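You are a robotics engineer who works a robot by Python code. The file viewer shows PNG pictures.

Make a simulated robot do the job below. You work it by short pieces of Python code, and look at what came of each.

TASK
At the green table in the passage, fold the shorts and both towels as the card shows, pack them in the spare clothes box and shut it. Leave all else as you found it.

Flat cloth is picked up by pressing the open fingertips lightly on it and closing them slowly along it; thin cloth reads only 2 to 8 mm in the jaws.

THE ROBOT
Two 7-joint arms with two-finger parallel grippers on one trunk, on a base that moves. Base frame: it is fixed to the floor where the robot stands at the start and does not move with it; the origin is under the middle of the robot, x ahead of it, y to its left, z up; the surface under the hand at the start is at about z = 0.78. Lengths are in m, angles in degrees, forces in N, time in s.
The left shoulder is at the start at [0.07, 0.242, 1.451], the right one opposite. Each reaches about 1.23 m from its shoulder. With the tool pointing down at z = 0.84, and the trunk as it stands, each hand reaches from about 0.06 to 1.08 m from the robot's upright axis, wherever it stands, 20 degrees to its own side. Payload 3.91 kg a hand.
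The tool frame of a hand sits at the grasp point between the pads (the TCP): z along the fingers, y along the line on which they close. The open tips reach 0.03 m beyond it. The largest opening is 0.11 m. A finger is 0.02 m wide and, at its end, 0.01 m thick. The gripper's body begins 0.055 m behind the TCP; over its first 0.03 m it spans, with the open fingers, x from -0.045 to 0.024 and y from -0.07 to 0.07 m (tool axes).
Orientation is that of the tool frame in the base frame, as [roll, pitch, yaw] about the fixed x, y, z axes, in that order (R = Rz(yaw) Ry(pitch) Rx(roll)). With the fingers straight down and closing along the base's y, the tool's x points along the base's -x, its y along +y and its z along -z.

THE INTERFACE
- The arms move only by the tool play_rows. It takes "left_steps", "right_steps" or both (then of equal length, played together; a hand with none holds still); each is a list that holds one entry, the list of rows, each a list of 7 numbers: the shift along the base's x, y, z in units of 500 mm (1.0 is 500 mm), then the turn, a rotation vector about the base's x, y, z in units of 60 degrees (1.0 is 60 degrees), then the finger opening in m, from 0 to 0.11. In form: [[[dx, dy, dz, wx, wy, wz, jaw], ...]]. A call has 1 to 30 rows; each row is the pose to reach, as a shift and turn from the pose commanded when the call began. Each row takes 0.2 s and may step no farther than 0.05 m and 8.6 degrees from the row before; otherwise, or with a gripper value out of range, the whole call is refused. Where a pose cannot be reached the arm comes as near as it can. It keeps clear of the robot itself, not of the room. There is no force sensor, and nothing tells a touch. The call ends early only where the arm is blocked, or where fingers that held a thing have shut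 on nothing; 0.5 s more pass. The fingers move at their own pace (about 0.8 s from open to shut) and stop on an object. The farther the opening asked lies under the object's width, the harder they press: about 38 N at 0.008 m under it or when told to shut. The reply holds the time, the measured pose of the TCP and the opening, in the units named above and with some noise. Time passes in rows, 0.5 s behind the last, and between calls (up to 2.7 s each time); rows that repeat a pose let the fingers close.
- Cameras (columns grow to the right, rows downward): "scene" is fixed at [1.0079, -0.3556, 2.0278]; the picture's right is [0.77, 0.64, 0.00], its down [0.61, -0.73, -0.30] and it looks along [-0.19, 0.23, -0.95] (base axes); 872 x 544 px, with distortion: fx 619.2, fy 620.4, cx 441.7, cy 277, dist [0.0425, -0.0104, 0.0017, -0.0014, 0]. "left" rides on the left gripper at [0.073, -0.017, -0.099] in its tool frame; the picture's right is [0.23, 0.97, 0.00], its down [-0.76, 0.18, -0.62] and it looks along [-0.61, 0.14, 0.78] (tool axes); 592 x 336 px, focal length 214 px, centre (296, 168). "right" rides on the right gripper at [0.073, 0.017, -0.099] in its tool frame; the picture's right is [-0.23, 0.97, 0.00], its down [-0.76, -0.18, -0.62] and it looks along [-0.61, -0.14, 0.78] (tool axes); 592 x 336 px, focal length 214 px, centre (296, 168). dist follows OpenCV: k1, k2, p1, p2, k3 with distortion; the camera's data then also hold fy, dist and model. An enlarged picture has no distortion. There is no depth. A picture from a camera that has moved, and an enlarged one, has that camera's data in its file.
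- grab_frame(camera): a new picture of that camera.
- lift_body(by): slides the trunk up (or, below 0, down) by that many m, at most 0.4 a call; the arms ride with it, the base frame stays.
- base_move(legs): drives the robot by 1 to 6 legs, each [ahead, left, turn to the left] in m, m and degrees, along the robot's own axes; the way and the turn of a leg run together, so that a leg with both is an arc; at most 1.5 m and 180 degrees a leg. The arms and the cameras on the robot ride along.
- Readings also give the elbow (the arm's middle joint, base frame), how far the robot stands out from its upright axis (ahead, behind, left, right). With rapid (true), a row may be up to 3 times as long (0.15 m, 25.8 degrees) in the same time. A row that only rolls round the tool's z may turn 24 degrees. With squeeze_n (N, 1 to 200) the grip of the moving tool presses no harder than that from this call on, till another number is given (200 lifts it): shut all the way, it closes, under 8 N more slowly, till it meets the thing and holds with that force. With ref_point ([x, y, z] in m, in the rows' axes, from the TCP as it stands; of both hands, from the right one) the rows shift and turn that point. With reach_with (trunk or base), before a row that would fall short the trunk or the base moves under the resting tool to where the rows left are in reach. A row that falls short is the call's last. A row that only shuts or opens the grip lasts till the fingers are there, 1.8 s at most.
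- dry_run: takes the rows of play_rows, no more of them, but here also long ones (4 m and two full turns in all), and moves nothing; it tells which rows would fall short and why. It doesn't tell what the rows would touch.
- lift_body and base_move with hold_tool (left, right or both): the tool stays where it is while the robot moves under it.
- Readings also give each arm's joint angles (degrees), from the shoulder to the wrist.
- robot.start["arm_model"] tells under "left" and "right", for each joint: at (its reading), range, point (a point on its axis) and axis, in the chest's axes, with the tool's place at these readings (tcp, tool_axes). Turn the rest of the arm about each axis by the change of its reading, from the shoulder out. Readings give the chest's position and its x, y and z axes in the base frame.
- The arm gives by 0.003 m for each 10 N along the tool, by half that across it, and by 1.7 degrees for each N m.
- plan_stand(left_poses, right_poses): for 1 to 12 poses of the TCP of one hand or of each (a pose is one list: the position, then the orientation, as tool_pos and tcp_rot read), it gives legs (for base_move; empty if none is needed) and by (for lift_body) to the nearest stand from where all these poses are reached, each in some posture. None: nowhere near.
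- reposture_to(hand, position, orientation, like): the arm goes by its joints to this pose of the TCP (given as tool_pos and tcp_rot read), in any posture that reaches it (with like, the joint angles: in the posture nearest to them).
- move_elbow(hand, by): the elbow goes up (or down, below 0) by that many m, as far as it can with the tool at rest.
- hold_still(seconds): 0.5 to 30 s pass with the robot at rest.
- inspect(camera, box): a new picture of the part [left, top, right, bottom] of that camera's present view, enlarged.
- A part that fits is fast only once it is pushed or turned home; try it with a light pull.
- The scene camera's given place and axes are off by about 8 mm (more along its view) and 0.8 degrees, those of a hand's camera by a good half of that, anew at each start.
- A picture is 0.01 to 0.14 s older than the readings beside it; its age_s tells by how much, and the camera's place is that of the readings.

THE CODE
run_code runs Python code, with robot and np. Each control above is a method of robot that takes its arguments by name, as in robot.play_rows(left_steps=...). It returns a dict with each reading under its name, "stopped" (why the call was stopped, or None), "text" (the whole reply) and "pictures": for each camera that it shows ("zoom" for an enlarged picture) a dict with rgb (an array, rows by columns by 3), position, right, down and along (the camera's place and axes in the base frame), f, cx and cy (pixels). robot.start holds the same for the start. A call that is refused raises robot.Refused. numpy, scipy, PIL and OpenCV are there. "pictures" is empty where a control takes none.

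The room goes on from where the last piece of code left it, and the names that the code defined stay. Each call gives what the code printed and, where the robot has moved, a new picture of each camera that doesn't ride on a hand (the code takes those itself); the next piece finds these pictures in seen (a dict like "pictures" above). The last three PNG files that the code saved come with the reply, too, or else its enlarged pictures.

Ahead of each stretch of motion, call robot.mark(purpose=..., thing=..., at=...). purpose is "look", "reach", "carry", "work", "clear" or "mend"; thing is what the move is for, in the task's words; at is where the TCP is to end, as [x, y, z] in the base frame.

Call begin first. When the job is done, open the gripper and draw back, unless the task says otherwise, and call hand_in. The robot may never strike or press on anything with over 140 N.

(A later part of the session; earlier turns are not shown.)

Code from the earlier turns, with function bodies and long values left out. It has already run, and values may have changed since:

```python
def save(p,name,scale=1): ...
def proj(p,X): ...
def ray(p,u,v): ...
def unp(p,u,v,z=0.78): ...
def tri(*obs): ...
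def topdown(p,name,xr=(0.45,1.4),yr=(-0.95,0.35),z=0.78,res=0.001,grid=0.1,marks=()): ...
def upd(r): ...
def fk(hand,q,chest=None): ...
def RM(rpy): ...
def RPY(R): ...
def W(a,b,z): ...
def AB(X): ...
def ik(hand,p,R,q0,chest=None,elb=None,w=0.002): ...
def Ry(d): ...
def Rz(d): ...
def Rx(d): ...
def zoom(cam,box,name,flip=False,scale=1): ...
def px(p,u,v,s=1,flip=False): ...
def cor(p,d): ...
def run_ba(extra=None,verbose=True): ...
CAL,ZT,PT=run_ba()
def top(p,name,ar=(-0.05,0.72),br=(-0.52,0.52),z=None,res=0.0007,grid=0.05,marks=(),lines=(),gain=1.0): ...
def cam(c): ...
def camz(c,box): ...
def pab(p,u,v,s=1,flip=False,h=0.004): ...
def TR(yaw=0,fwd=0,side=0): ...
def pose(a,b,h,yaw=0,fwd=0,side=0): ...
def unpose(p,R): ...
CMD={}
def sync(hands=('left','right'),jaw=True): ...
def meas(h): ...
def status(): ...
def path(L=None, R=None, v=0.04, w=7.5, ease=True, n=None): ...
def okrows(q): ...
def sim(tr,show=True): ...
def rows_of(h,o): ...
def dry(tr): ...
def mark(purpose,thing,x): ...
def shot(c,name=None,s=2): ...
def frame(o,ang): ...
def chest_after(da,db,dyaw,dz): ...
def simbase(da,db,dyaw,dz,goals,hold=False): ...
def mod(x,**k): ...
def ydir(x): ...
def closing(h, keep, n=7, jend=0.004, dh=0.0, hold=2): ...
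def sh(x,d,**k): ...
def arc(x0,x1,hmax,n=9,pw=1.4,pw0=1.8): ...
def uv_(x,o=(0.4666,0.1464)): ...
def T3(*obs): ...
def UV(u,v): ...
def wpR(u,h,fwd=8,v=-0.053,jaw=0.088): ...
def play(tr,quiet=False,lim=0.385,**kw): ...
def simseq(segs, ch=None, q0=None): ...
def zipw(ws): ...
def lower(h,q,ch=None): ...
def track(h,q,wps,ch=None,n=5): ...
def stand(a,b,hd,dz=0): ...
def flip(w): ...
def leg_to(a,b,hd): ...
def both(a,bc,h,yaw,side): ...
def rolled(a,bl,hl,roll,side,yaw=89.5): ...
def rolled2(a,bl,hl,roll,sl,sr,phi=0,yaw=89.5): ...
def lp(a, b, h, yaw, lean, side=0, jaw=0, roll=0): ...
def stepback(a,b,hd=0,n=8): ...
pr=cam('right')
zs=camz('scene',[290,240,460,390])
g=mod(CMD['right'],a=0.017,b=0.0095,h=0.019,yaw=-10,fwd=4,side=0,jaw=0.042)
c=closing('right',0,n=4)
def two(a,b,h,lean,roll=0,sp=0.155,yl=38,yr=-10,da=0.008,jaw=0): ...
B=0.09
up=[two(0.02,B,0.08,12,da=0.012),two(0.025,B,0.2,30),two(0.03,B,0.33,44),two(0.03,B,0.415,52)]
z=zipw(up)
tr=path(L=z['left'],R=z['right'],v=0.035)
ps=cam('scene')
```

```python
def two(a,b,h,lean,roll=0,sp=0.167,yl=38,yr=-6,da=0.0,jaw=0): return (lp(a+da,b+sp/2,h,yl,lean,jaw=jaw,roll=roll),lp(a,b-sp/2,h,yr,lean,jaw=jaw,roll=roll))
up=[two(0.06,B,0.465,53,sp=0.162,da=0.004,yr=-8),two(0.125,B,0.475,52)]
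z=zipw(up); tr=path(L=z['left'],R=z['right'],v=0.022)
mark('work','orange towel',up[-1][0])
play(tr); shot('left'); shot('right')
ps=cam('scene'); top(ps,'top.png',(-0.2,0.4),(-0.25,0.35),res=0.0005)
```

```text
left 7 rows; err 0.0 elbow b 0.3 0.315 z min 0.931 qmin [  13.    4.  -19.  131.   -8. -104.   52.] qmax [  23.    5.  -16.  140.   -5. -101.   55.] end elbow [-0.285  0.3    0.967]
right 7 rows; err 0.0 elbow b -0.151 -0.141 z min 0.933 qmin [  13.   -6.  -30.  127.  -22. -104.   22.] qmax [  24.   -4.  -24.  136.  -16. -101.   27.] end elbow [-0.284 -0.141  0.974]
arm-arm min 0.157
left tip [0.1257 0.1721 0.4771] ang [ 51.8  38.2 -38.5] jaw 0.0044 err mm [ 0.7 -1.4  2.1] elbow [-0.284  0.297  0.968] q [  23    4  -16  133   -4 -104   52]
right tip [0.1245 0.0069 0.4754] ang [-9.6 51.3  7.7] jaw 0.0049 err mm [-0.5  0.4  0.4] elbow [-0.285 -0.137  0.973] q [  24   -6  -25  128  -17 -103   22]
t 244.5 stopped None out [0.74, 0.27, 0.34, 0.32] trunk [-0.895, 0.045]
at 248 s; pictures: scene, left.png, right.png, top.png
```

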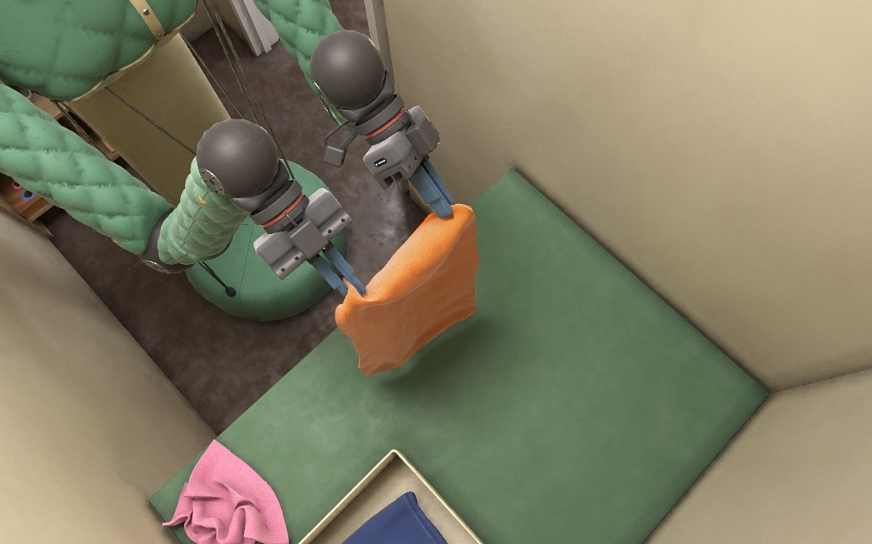

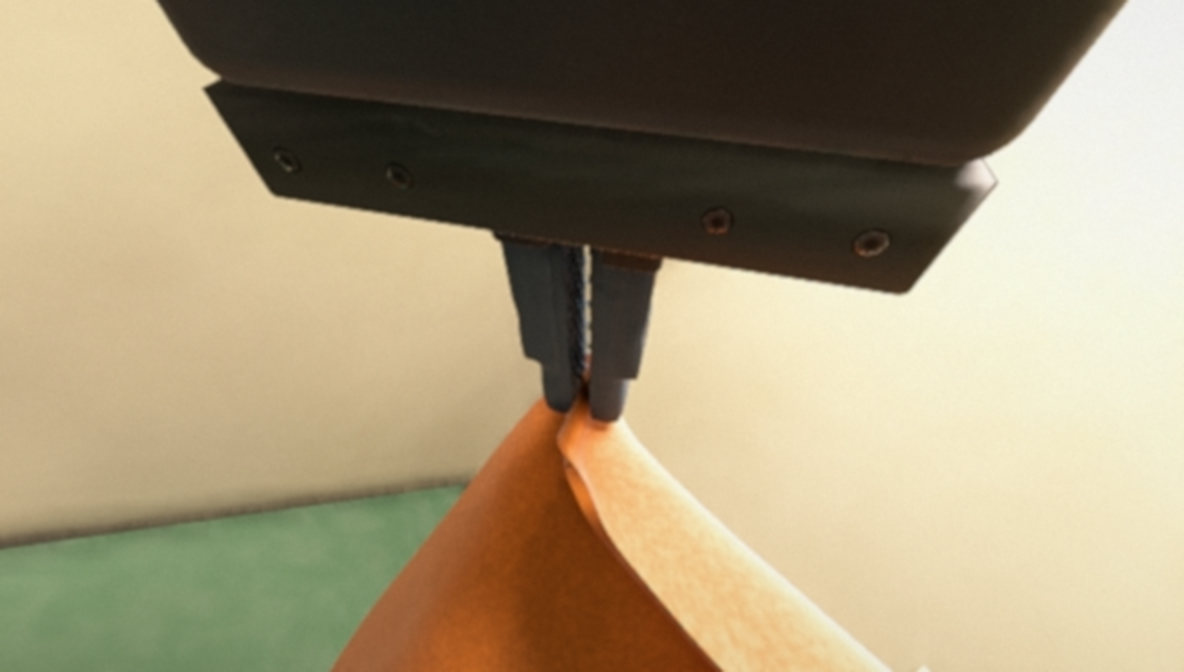

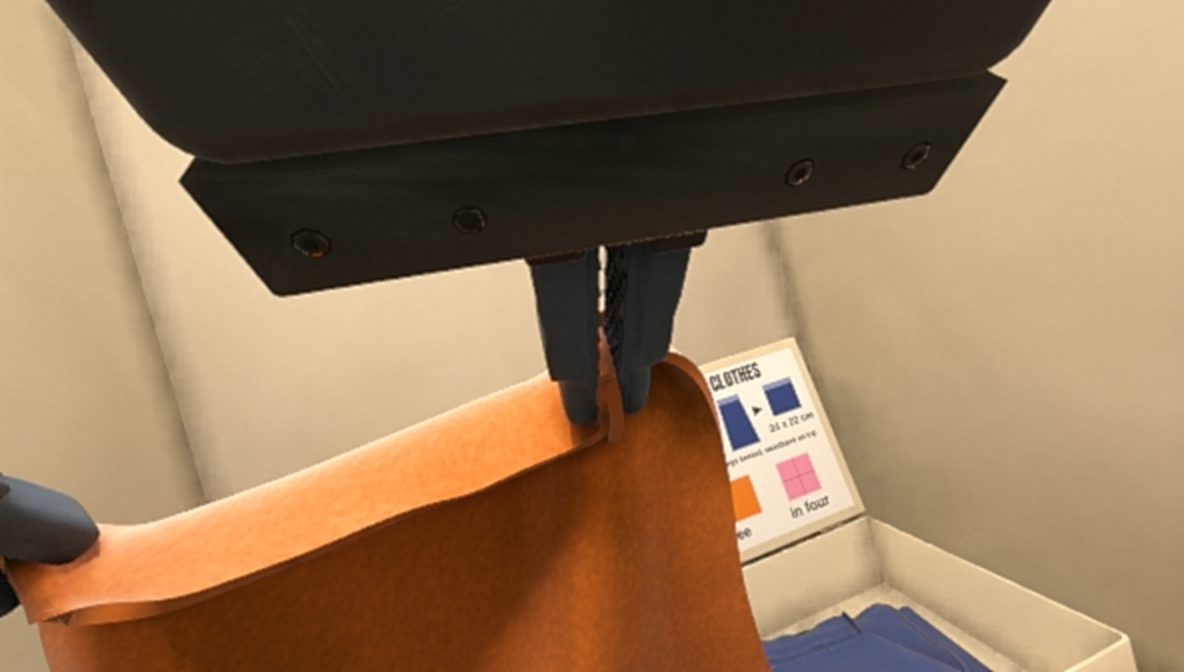

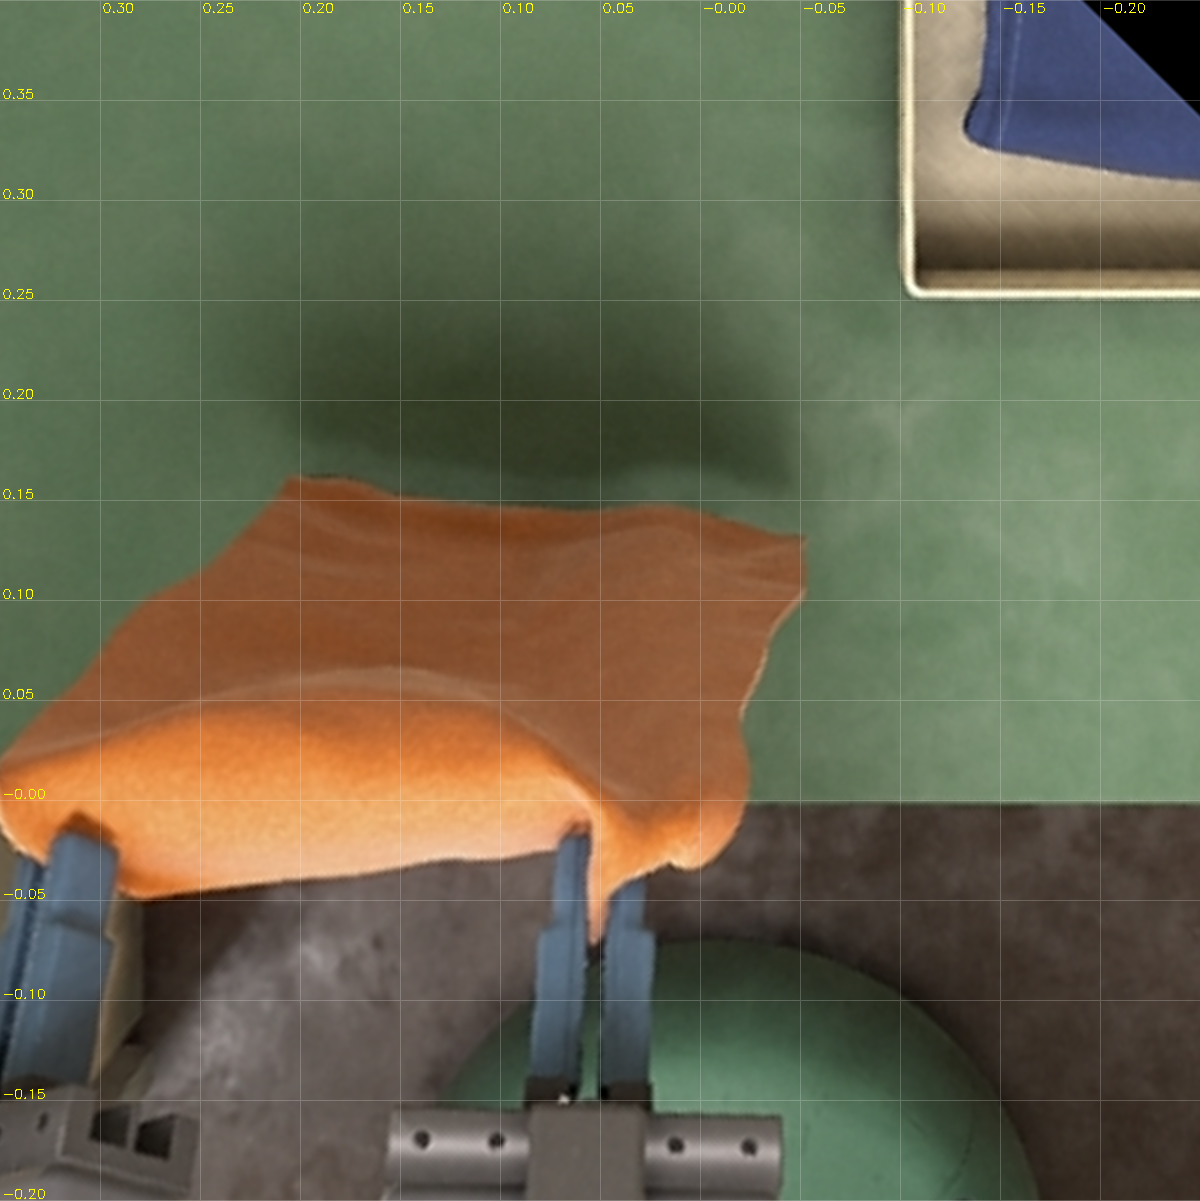

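```python
def two(a,b,h,lean,roll=0,sp=0.167,yl=38,yr=-6,da=-0.016,jaw=0): return (lp(a+da/2,b+sp/2,h,yl,lean,jaw=jaw,roll=roll),lp(a-da/2,b-sp/2,h,yr,lean,jaw=jaw,roll=roll))
dn=[two(0.105,B,0.435,50),two(0.07,B,0.395,47),two(0.02,B,0.345,43),two(-0.02,B,0.305,40)]
z=zipw(dn); tr=path(L=z['left'],R=z['right'],v=0.02)
mark('work','orange towel',dn[-1][0])
play(tr); shot('left'); shot('right')
ps=cam('scene'); top(ps,'top.png',(-0.2,0.3),(-0.2,0.35),res=0.0005)
```

```text
left 13 rows; err 0.0 elbow b 0.303 0.333 z min 0.91 qmin [  -0.    4.  -19.  132.   -7. -103.   53.] qmax [  22.    7.  -16.  141.   -5. -100.   56.] end elbow [-0.497  0.333  0.91 ]
right 13 rows; err 0.0 elbow b -0.175 -0.139 z min 0.912 qmin [   3.   -6.  -30.  127.  -19. -102.   22.] qmax [  23.   -2.  -24.  134.  -16. -101.   26.] end elbow [-0.471 -0.175  0.912]
arm-arm min 0.167
left tip [-0.0271  0.1707  0.3077] ang [ 45.8  30.2 -27.9] jaw 0.0044 err mm [ 0.9 -2.8  2.7] elbow [-0.502  0.323  0.911] q [  -1    7  -19  141   -7 -100   55]
right tip [-0.0128  0.0068  0.3066] ang [-7.2 39.8  5.1] jaw 0.0049 err mm [-0.8  0.3  1.6] elbow [-0.471 -0.181  0.912] q [   3   -1  -30  134  -19 -101   26]
t 252.4 stopped None out [0.6, 0.27, 0.38, 0.32] trunk [-0.895, 0.045]
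at 254 s; pictures: scene, left.png, right.png, top.png
```

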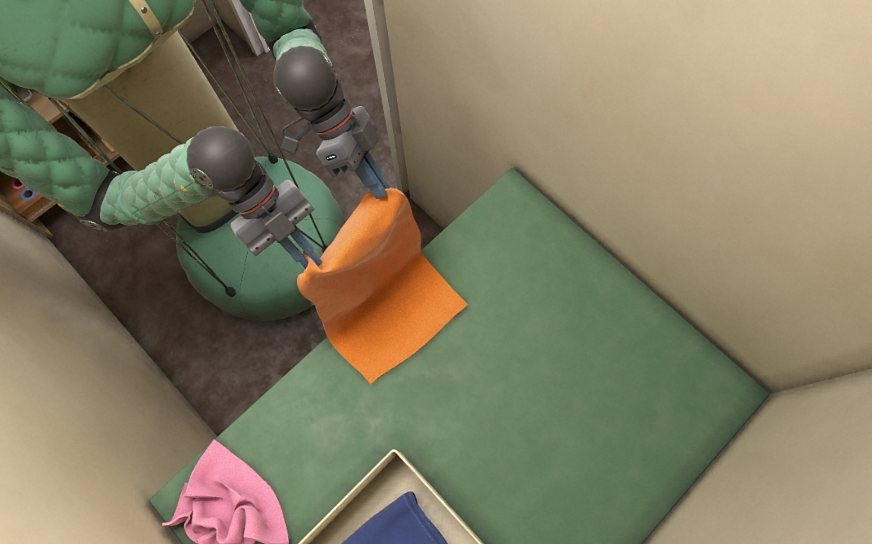

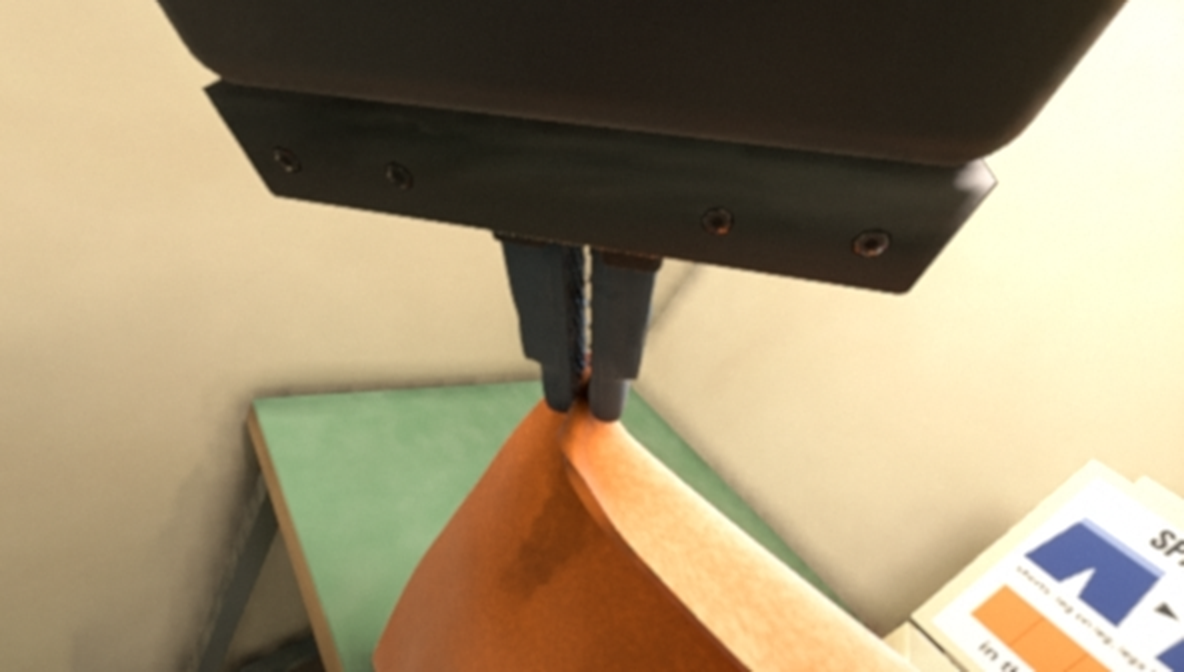

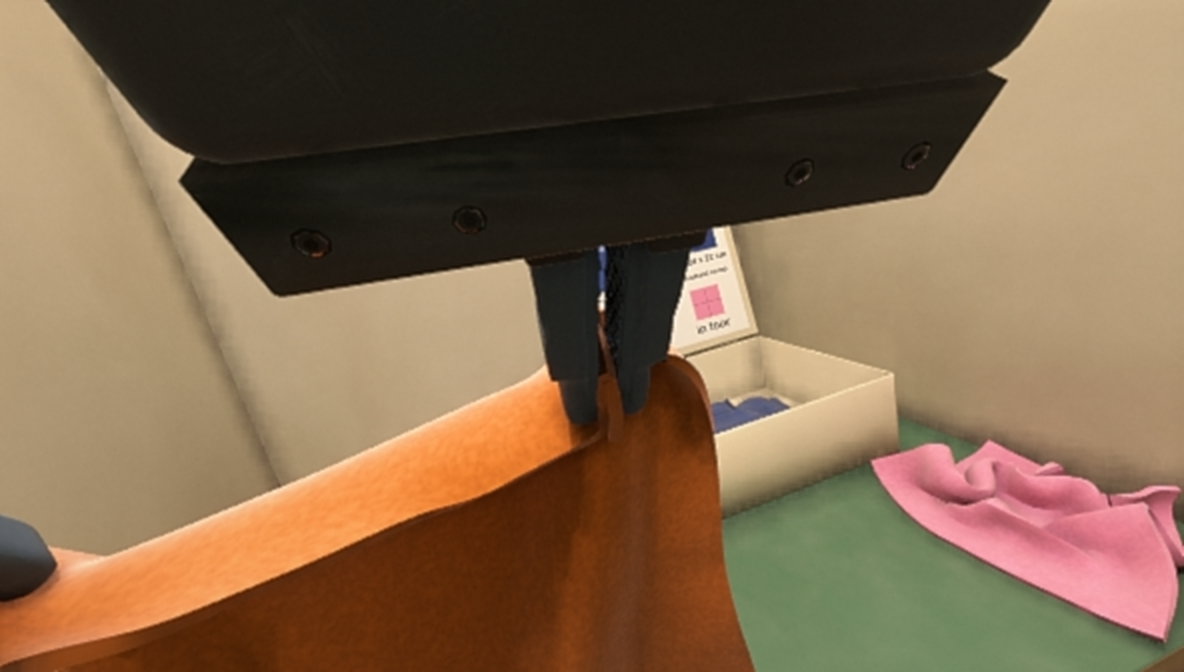

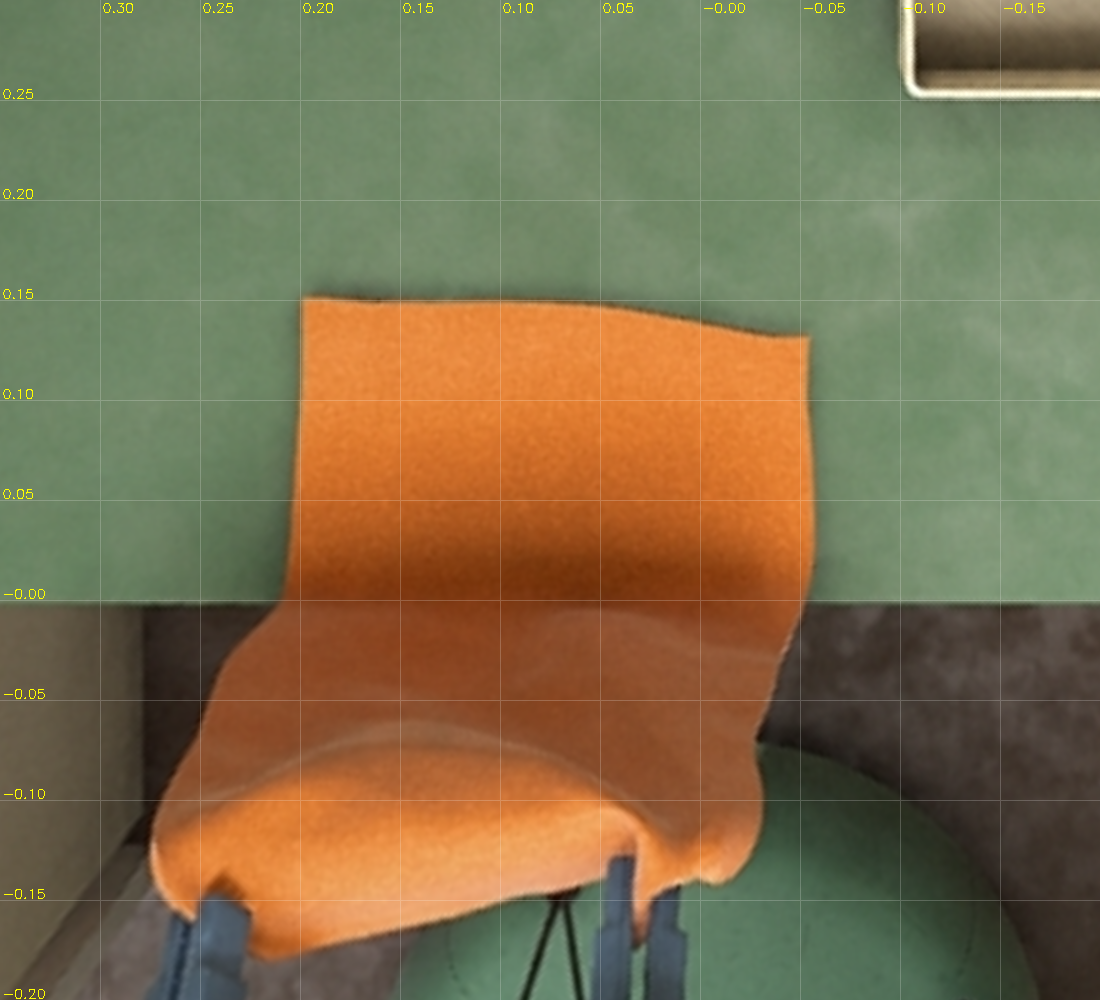

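```python
for a,h,ln in ((-0.02,0.375,42),(-0.02,0.375,46),(-0.005,0.385,45),(0.0,0.39,46)):
    l,r_=two(a,B,h,ln,da=-0.012); r_[2]-=0.006
    tr=path(L=[l],R=[r_],v=0.012); print(a,h,ln); sim(tr)
```

```text
-0.02 0.375 42
left 7 rows; err 0.0 elbow b 0.311 0.326 z min 0.911 qmin [   0.    5.  -19.  140.   -8. -108.   54.] qmax [   6.    7.  -19.  144.   -7. -101.   55.] end elbow [-0.439  0.311  0.917]
right 7 rows; err 0.0 elbow b -0.177 -0.158 z min 0.914 qmin [   3.   -3.  -30.  134.  -20. -107.   24.] qmax [   8.   -2.  -30.  137.  -18. -101.   26.] end elbow [-0.428 -0.158  0.922]
arm-arm min 0.167
-0.02 0.375 46
left 7 rows; err 0.0024 elbow b 0.266 0.326 z min 0.911 qmin [   0.    0.  -20.  140.  -12. -103.   48.] qmax [   4.    7.  -17.  144.   -8. -100.   55.] end elbow [-0.474  0.266  0.911]
right 7 rows; err 0.0 elbow b -0.178 -0.171 z min 0.914 qmin [   3.   -2.  -31.  134.  -21. -102.   25.] qmax [   6.   -1.  -30.  138.  -19. -101.   26.] end elbow [-0.441 -0.171  0.918]
arm-arm min 0.166
-0.005 0.385 45
left 8 rows; err 0.0 elbow b 0.313 0.326 z min 0.911 qmin [   0.    5.  -19.  140.   -8. -105.   54.] qmax [   7.    7.  -19.  143.   -7. -100.   55.] end elbow [-0.431  0.313  0.918]
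right 8 rows; err 0.0 elbow b -0.177 -0.162 z min 0.914 qmin [   3.   -3.  -30.  134.  -20. -104.   24.] qmax [   9.   -1.  -30.  136.  -19. -101.   26.] end elbow [-0.419 -0.162  0.923]
arm-arm min 0.167
0.0 0.39 46
left 9 rows; err 0.0 elbow b 0.313 0.326 z min 0.911 qmin [   0.    5.  -19.  140.   -8. -105.   54.] qmax [   8.    7.  -19.  143.   -7. -100.   55.] end elbow [-0.426  0.313  0.919]
right 9 rows; err 0.0 elbow b -0.177 -0.162 z min 0.914 qmin [   3.   -3.  -30.  134.  -20. -104.   25.] qmax [   9.   -1.  -30.  136.  -18. -101.   26.] end elbow [-0.414 -0.162  0.924]
arm-arm min 0.167
at 254 s; pictures: none, as the robot has not moved
```

```python
l,r_=two(0.005,B,0.393,46,da=-0.012); r_[2]-=0.008
mark('work','orange towel',l)
play(path(L=[l],R=[r_],v=0.012),quiet=True); status()
ps=cam('scene'); top(ps,'top.png',(-0.2,0.3),(-0.2,0.35),res=0.0005)
```

```text
left tip [-0.0001  0.1719  0.395 ] ang [ 47.9  34.1 -32.2] jaw 0.0044 err mm [ 0.9 -1.6  2. ] elbow [-0.416  0.311  0.922] q [   9    6  -18  143   -7 -106   54]
right tip [0.0102 0.007  0.3857] ang [-8.4 45.3  6.3] jaw 0.0049 err mm [-0.8  0.5  0.7] elbow [-0.411 -0.159  0.925] q [  10   -4  -30  137  -21 -104   24]
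t 255.9 stopped None out [0.62, 0.27, 0.36, 0.31] trunk [-0.895, 0.045]
at 257 s; pictures: scene, top.png
```

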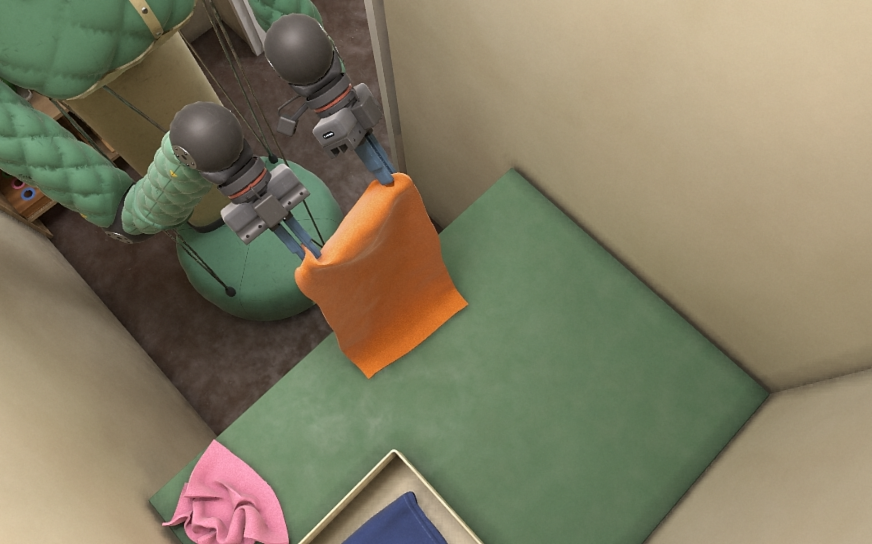

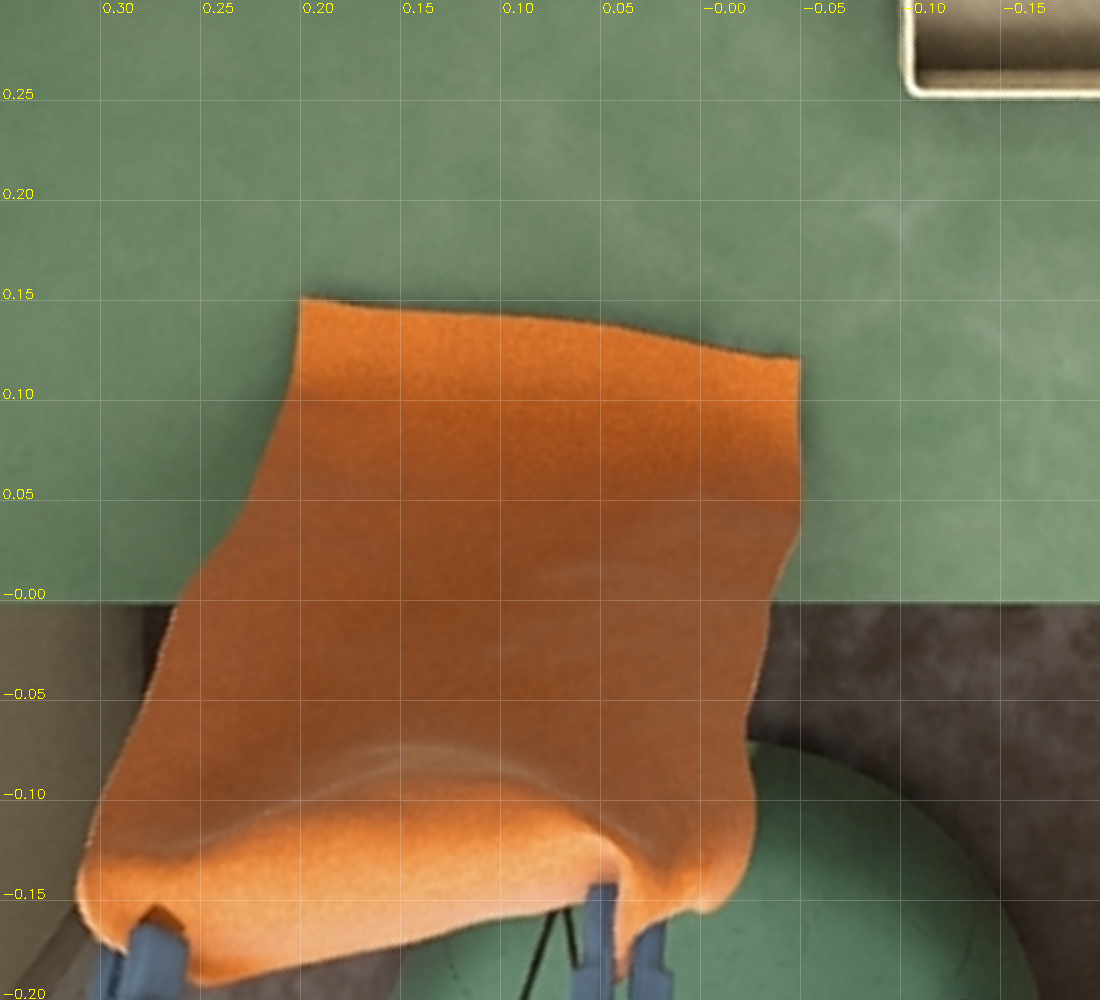

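```python
l=lp(0.006,B+0.0835,0.411,38,47.5)
mark('work','orange towel',l)
play(path(L=[l],v=0.007),quiet=True); status()
ps=cam('scene'); top(ps,'top.png',(-0.2,0.3),(-0.2,0.35),res=0.0005)
```

```text
left tip [0.0069 0.1717 0.4128] ang [ 48.7  35.1 -33.6] jaw 0.0044 err mm [ 0.9 -1.8  1.8] elbow [-0.399  0.308  0.926] q [  10    5  -18  144   -7 -107   54]
right tip [0.0105 0.0068 0.386 ] ang [-8.6 45.4  6.3] jaw 0.0049 err mm [-0.5  0.3  1. ] elbow [-0.411 -0.159  0.925] q [  10   -4  -30  137  -21 -104   24]
t 257.7 stopped None out [0.62, 0.27, 0.36, 0.31] trunk [-0.895, 0.045]
at 259 s; pictures: scene, top.png
```

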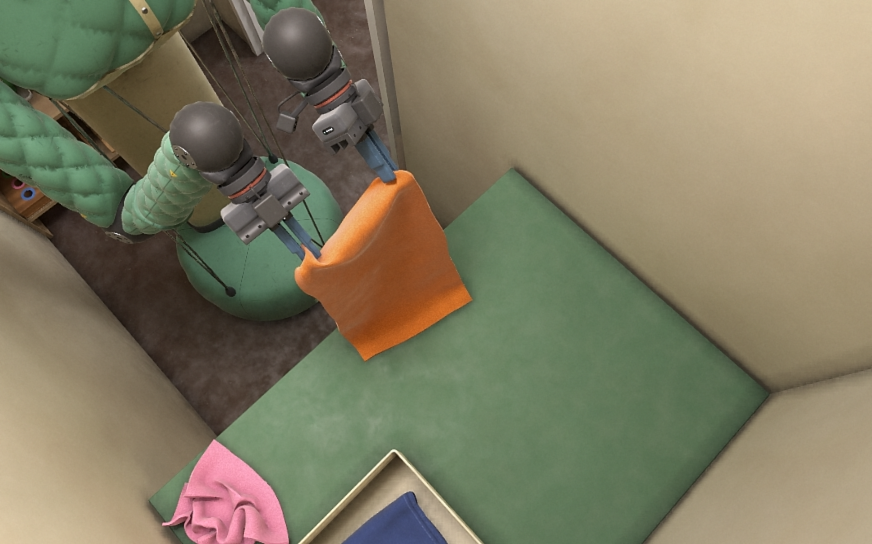

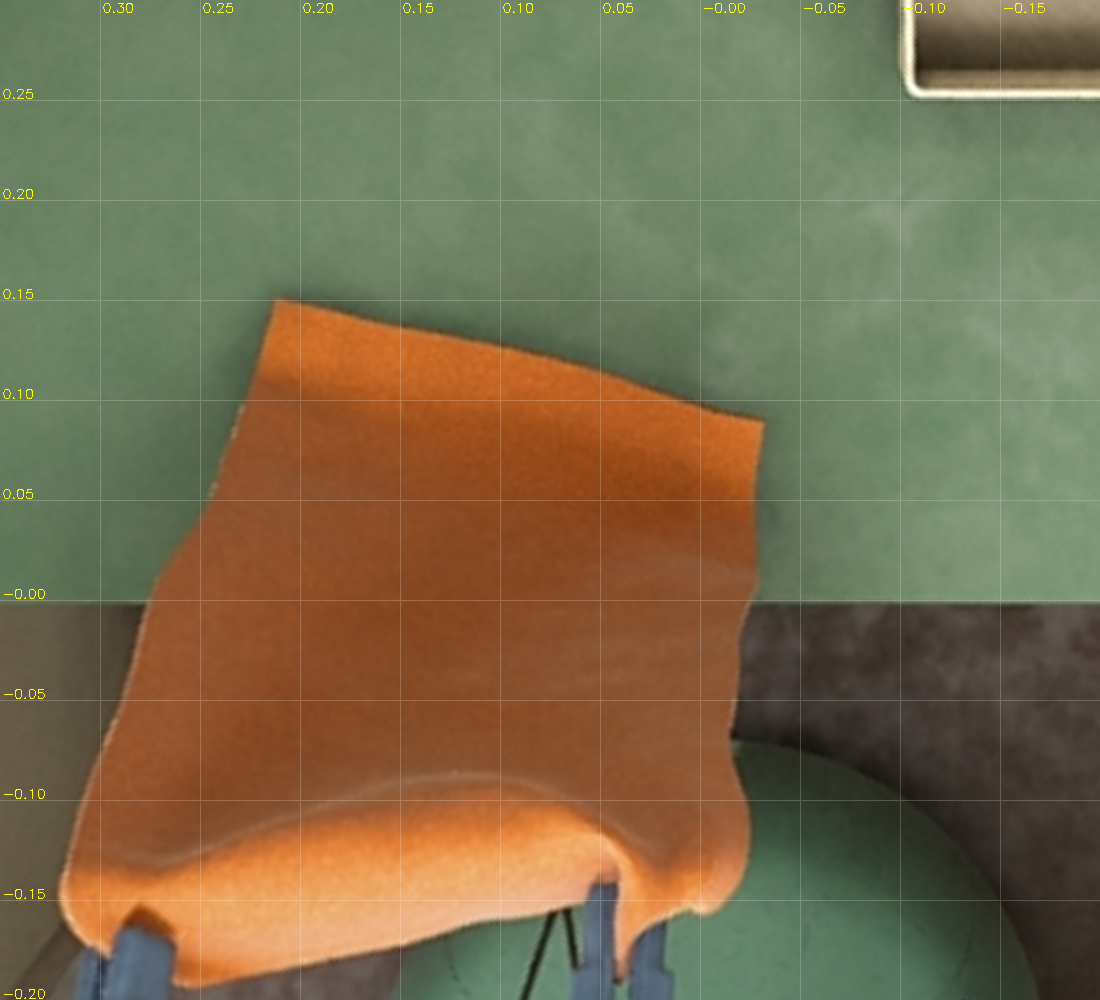

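```python
D=-0.026
up=[two(0.045,B,0.44,50,da=-0.015),two(0.098,B,0.472,52,da=D)]
z=zipw(up); mark('mend','orange towel',up[-1][0])
play(path(L=z['left'],R=z['right'],v=0.018),quiet=True)
ps=cam('scene'); top(ps,'top0.png',(-0.2,0.3),(-0.2,0.35),res=0.0007)
```

```text
at 262 s; pictures: scene, top0.png
```

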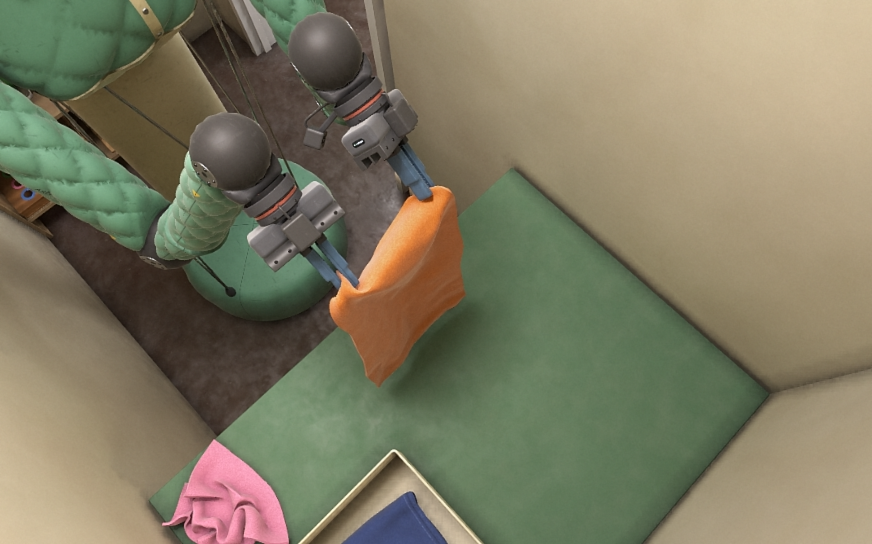

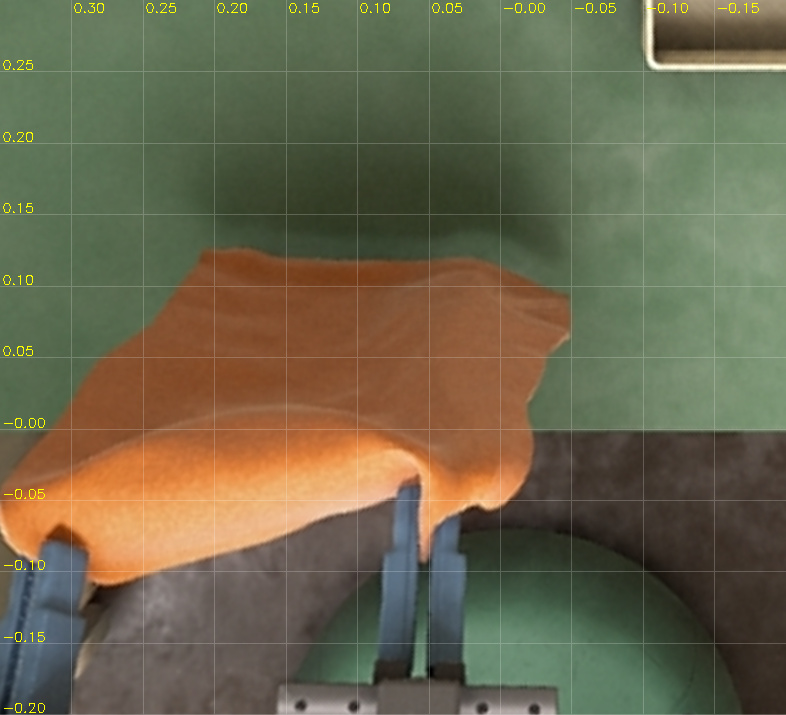

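```python
dn=[two(0.08,B,0.435,50,da=D),two(0.045,B,0.395,48,da=-0.022),two(0.005,B,0.348,43,da=-0.015),two(-0.022,B,0.305,39,da=-0.008)]
z=zipw(dn); tr=path(L=z['left'],R=z['right'],v=0.02)
mark('work','orange towel',dn[-1][0])
play(tr,quiet=True); status()
ps=cam('scene'); top(ps,'top.png',(-0.2,0.3),(-0.2,0.35),res=0.0005)
```

```text
left tip [-0.025   0.1714  0.3069] ang [ 44.9  29.3 -26.7] jaw 0.0044 err mm [ 1.  -2.1  1.9] elbow [-0.496  0.321  0.912] q [   0    6  -18  141   -6 -102   55]
right tip [-0.0188  0.0065  0.3057] ang [-7.2 38.7  4.8] jaw 0.0049 err mm [-0.8  0.   0.7] elbow [-0.477 -0.174  0.913] q [   2   -2  -30  135  -19 -102   26]
t 266.8 stopped None out [0.59, 0.27, 0.37, 0.32] trunk [-0.895, 0.045]
at 268 s; pictures: scene, top.png
```

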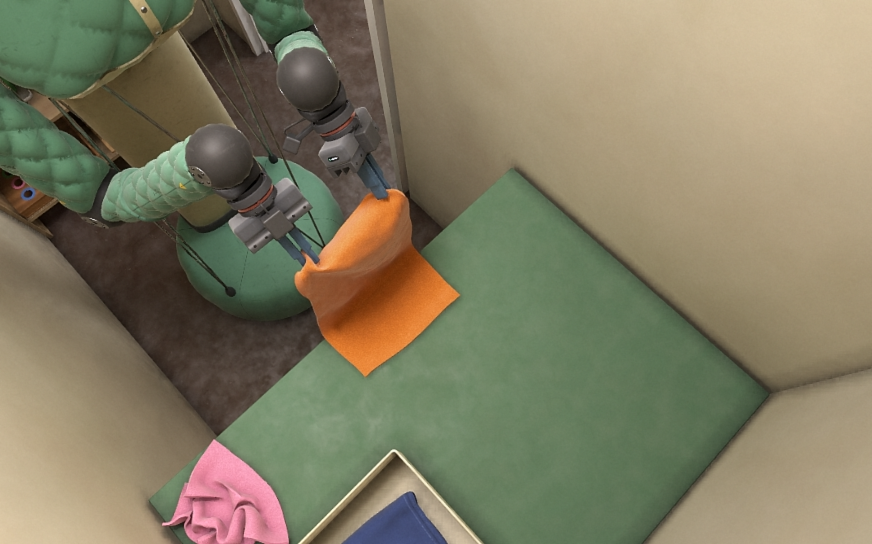

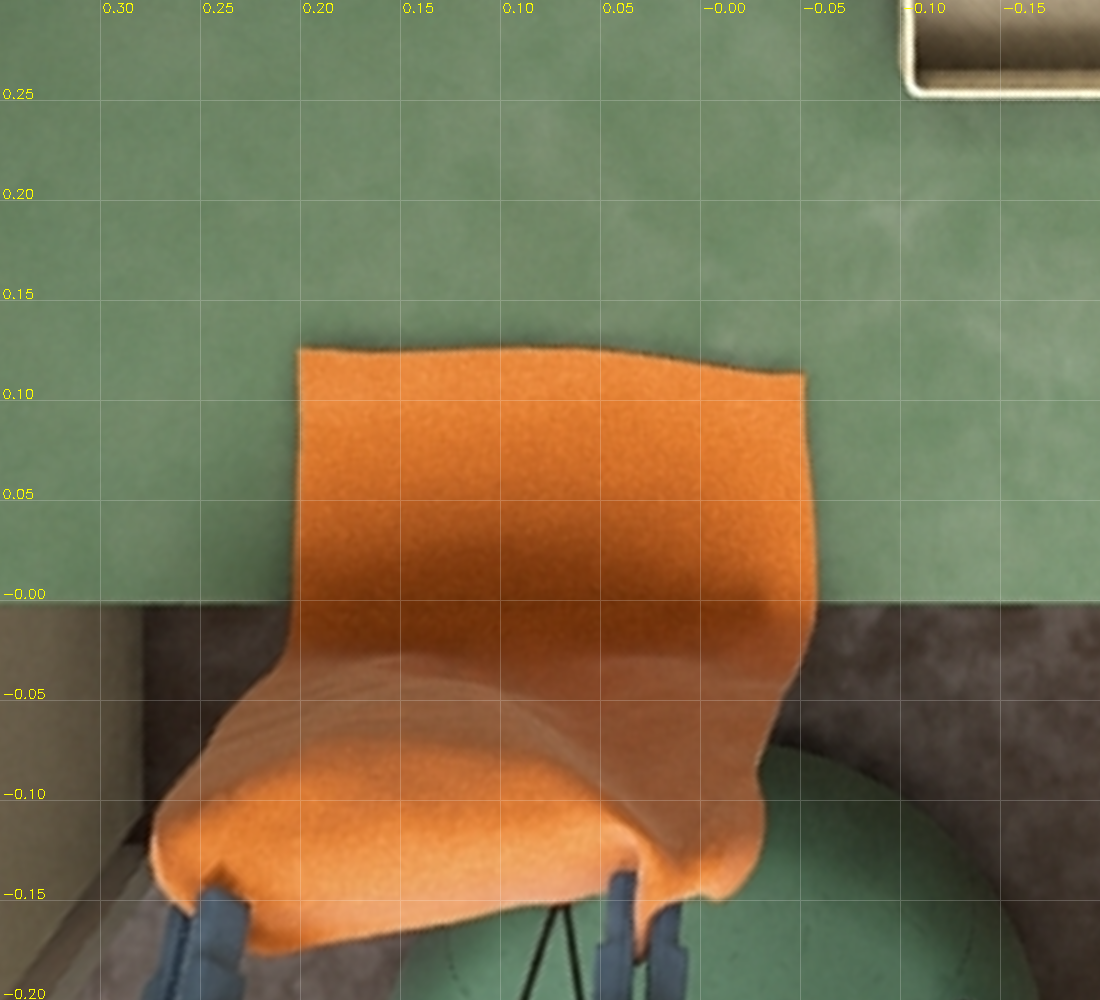

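```python
dn=[two(-0.026,B,0.265,36,da=-0.008),two(0.0,B,0.228,31,da=-0.008),two(0.045,B,0.185,24,da=-0.008),two(0.094,B,0.137,17,da=-0.008)]
z=zipw(dn); tr=path(L=z['left'],R=z['right'],v=0.02)
mark('work','orange towel',dn[-1][0])
play(tr); shot('left'); shot('right')
ps=cam('scene'); top(ps,'top.png',(-0.2,0.3),(-0.2,0.35),res=0.0005)
```

```text
left 12 rows; err 0.0 elbow b 0.301 0.328 z min 0.91 qmin [  -2.    4.  -19.  111.   -7. -102.   53.] qmax [  9.   7. -14. 139.   1. -99.  56.] end elbow [-0.413  0.301  0.922]
right 12 rows; err 0.0 elbow b -0.178 -0.149 z min 0.911 qmin [   0.   -5.  -29.  106.  -18. -101.   24.] qmax [  11.   -1.  -20.  134.   -7. -100.   26.] end elbow [-0.399 -0.149  0.93 ]
arm-arm min 0.167
left tip [0.0901 0.1714 0.1395] ang [ 39.2  12.9 -11.1] jaw 0.0044 err mm [ 0.1 -2.1  2.5] elbow [-0.417  0.299  0.922] q [   8    4  -14  112    2 -103   53]
right tip [0.0974 0.0068 0.1383] ang [-6.1 16.9  1.9] jaw 0.0049 err mm [-0.6  0.3  1.3] elbow [-0.404 -0.151  0.928] q [  10   -5  -20  107   -7 -102   24]
t 270.9 stopped None out [0.72, 0.27, 0.34, 0.32] trunk [-0.895, 0.045]
at 271 s; pictures: scene, left.png, right.png, top.png
```

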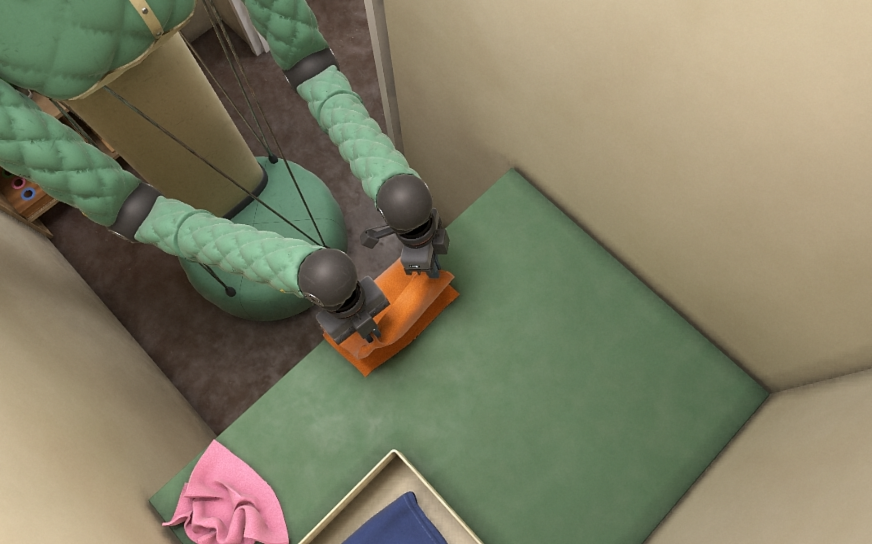

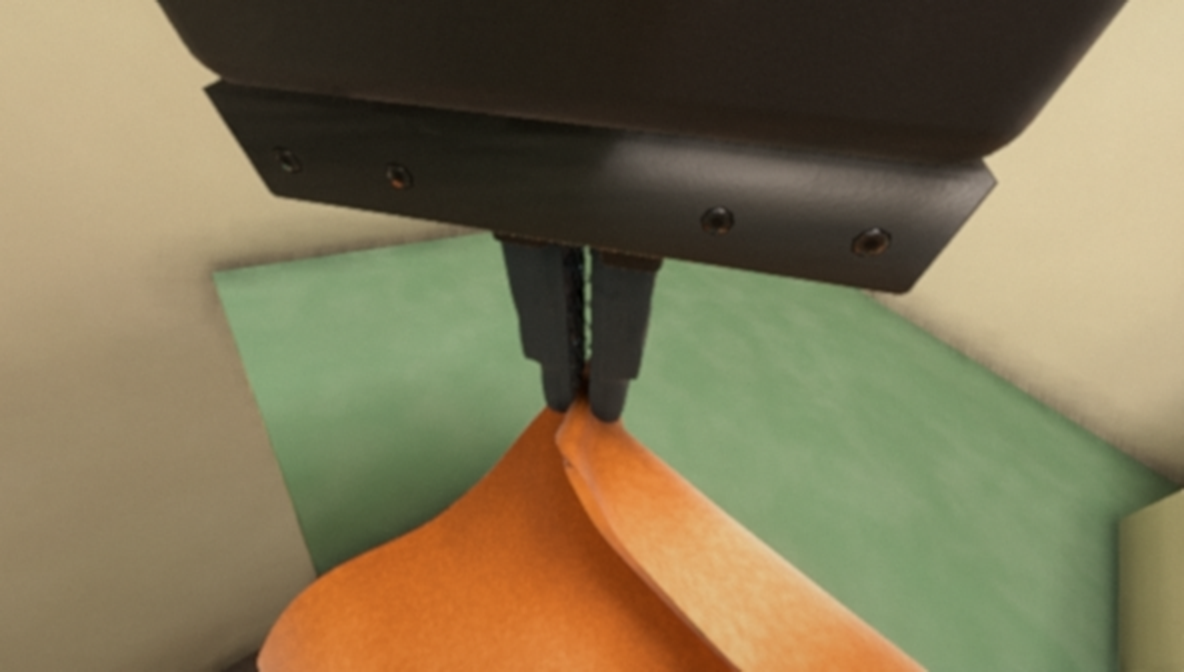

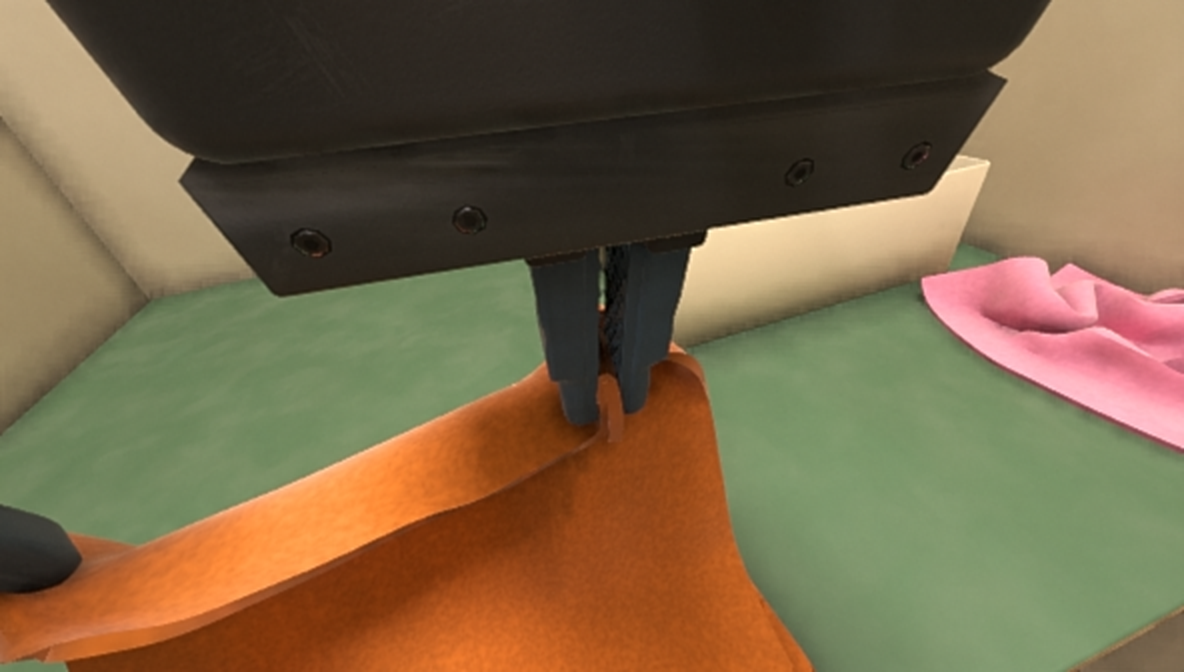

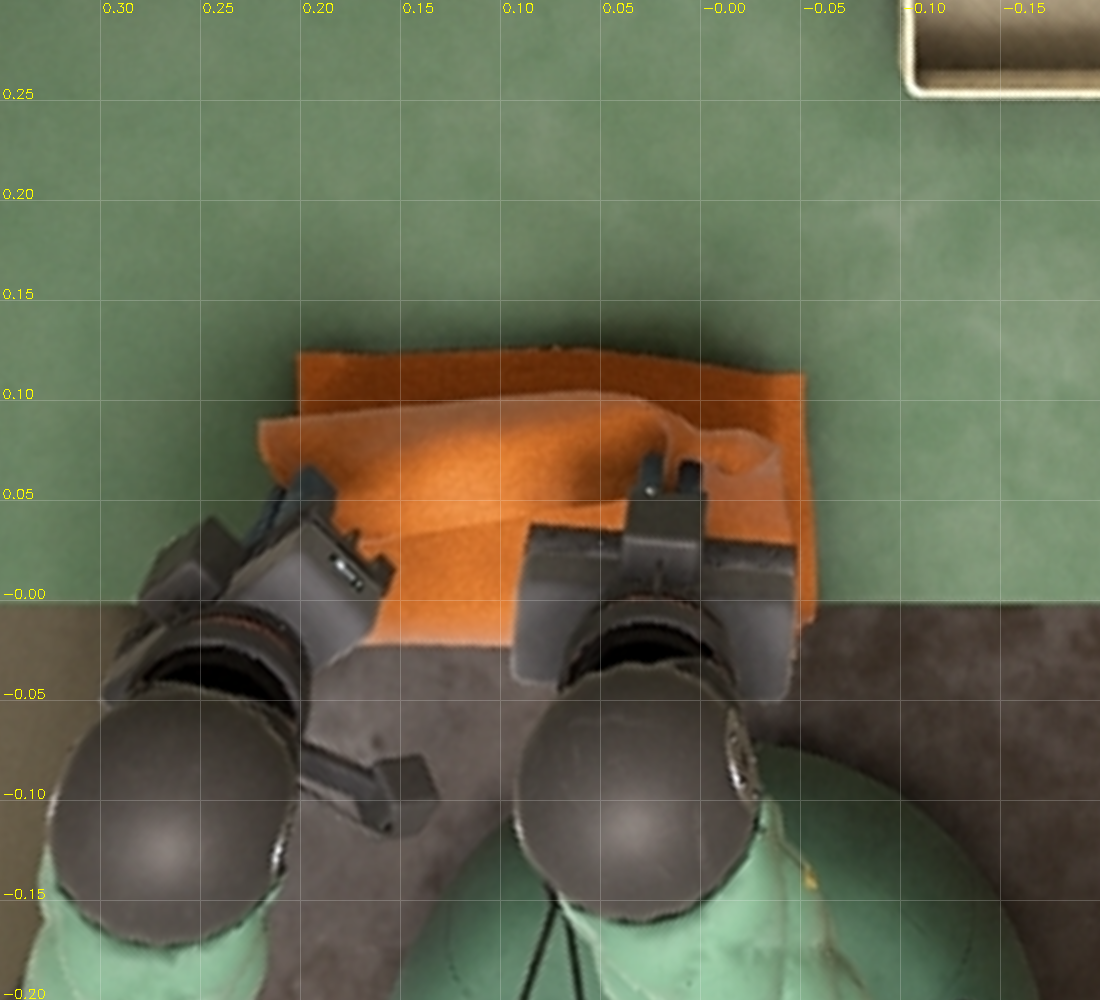

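```python
dn=[two(0.098,B-0.001,0.112,15,da=-0.006),two(0.075,B-0.002,0.085,13,da=-0.004),two(0.038,B-0.003,0.06,10,da=-0.002),two(0.005,B-0.003,0.045,7,da=0)]
z=zipw(dn); tr=path(L=z['left'],R=z['right'],v=0.018)
mark('work','orange towel',dn[-1][0])
play(tr); shot('left'); shot('right')
ps=cam('scene'); top(ps,'top.png',(-0.2,0.3),(-0.2,0.35),res=0.0005)
```

```text
left 9 rows; err 0.0 elbow b 0.3 0.304 z min 0.91 qmin [   1.    4.  -15.  107.    2. -103.   53.] qmax [   9.    4.  -14.  110.    2. -101.   54.] end elbow [-0.486  0.304  0.91 ]
right 9 rows; err 0.0 elbow b -0.156 -0.148 z min 0.914 qmin [   2.   -5.  -20.  103.   -7. -102.   24.] qmax [  11.   -4.  -19.  106.   -6. -100.   24.] end elbow [-0.479 -0.156  0.914]
arm-arm min 0.167
left tip [0.0057 0.168  0.0474] ang [38.   5.2 -4.7] jaw 0.0044 err mm [ 0.7 -2.5  2.4] elbow [-0.489  0.302  0.911] q [   1    4  -15  111    3 -103   54]
right tip [0.0044 0.0035 0.0463] ang [-5.9  6.9  1.1] jaw 0.0048 err mm [-0.6 -0.   1.3] elbow [-0.483 -0.157  0.913] q [   2   -5  -20  107   -6 -103   24]
t 273.4 stopped None out [0.65, 0.27, 0.34, 0.32] trunk [-0.895, 0.045]
at 273 s; pictures: scene, left.png, right.png, top.png
```

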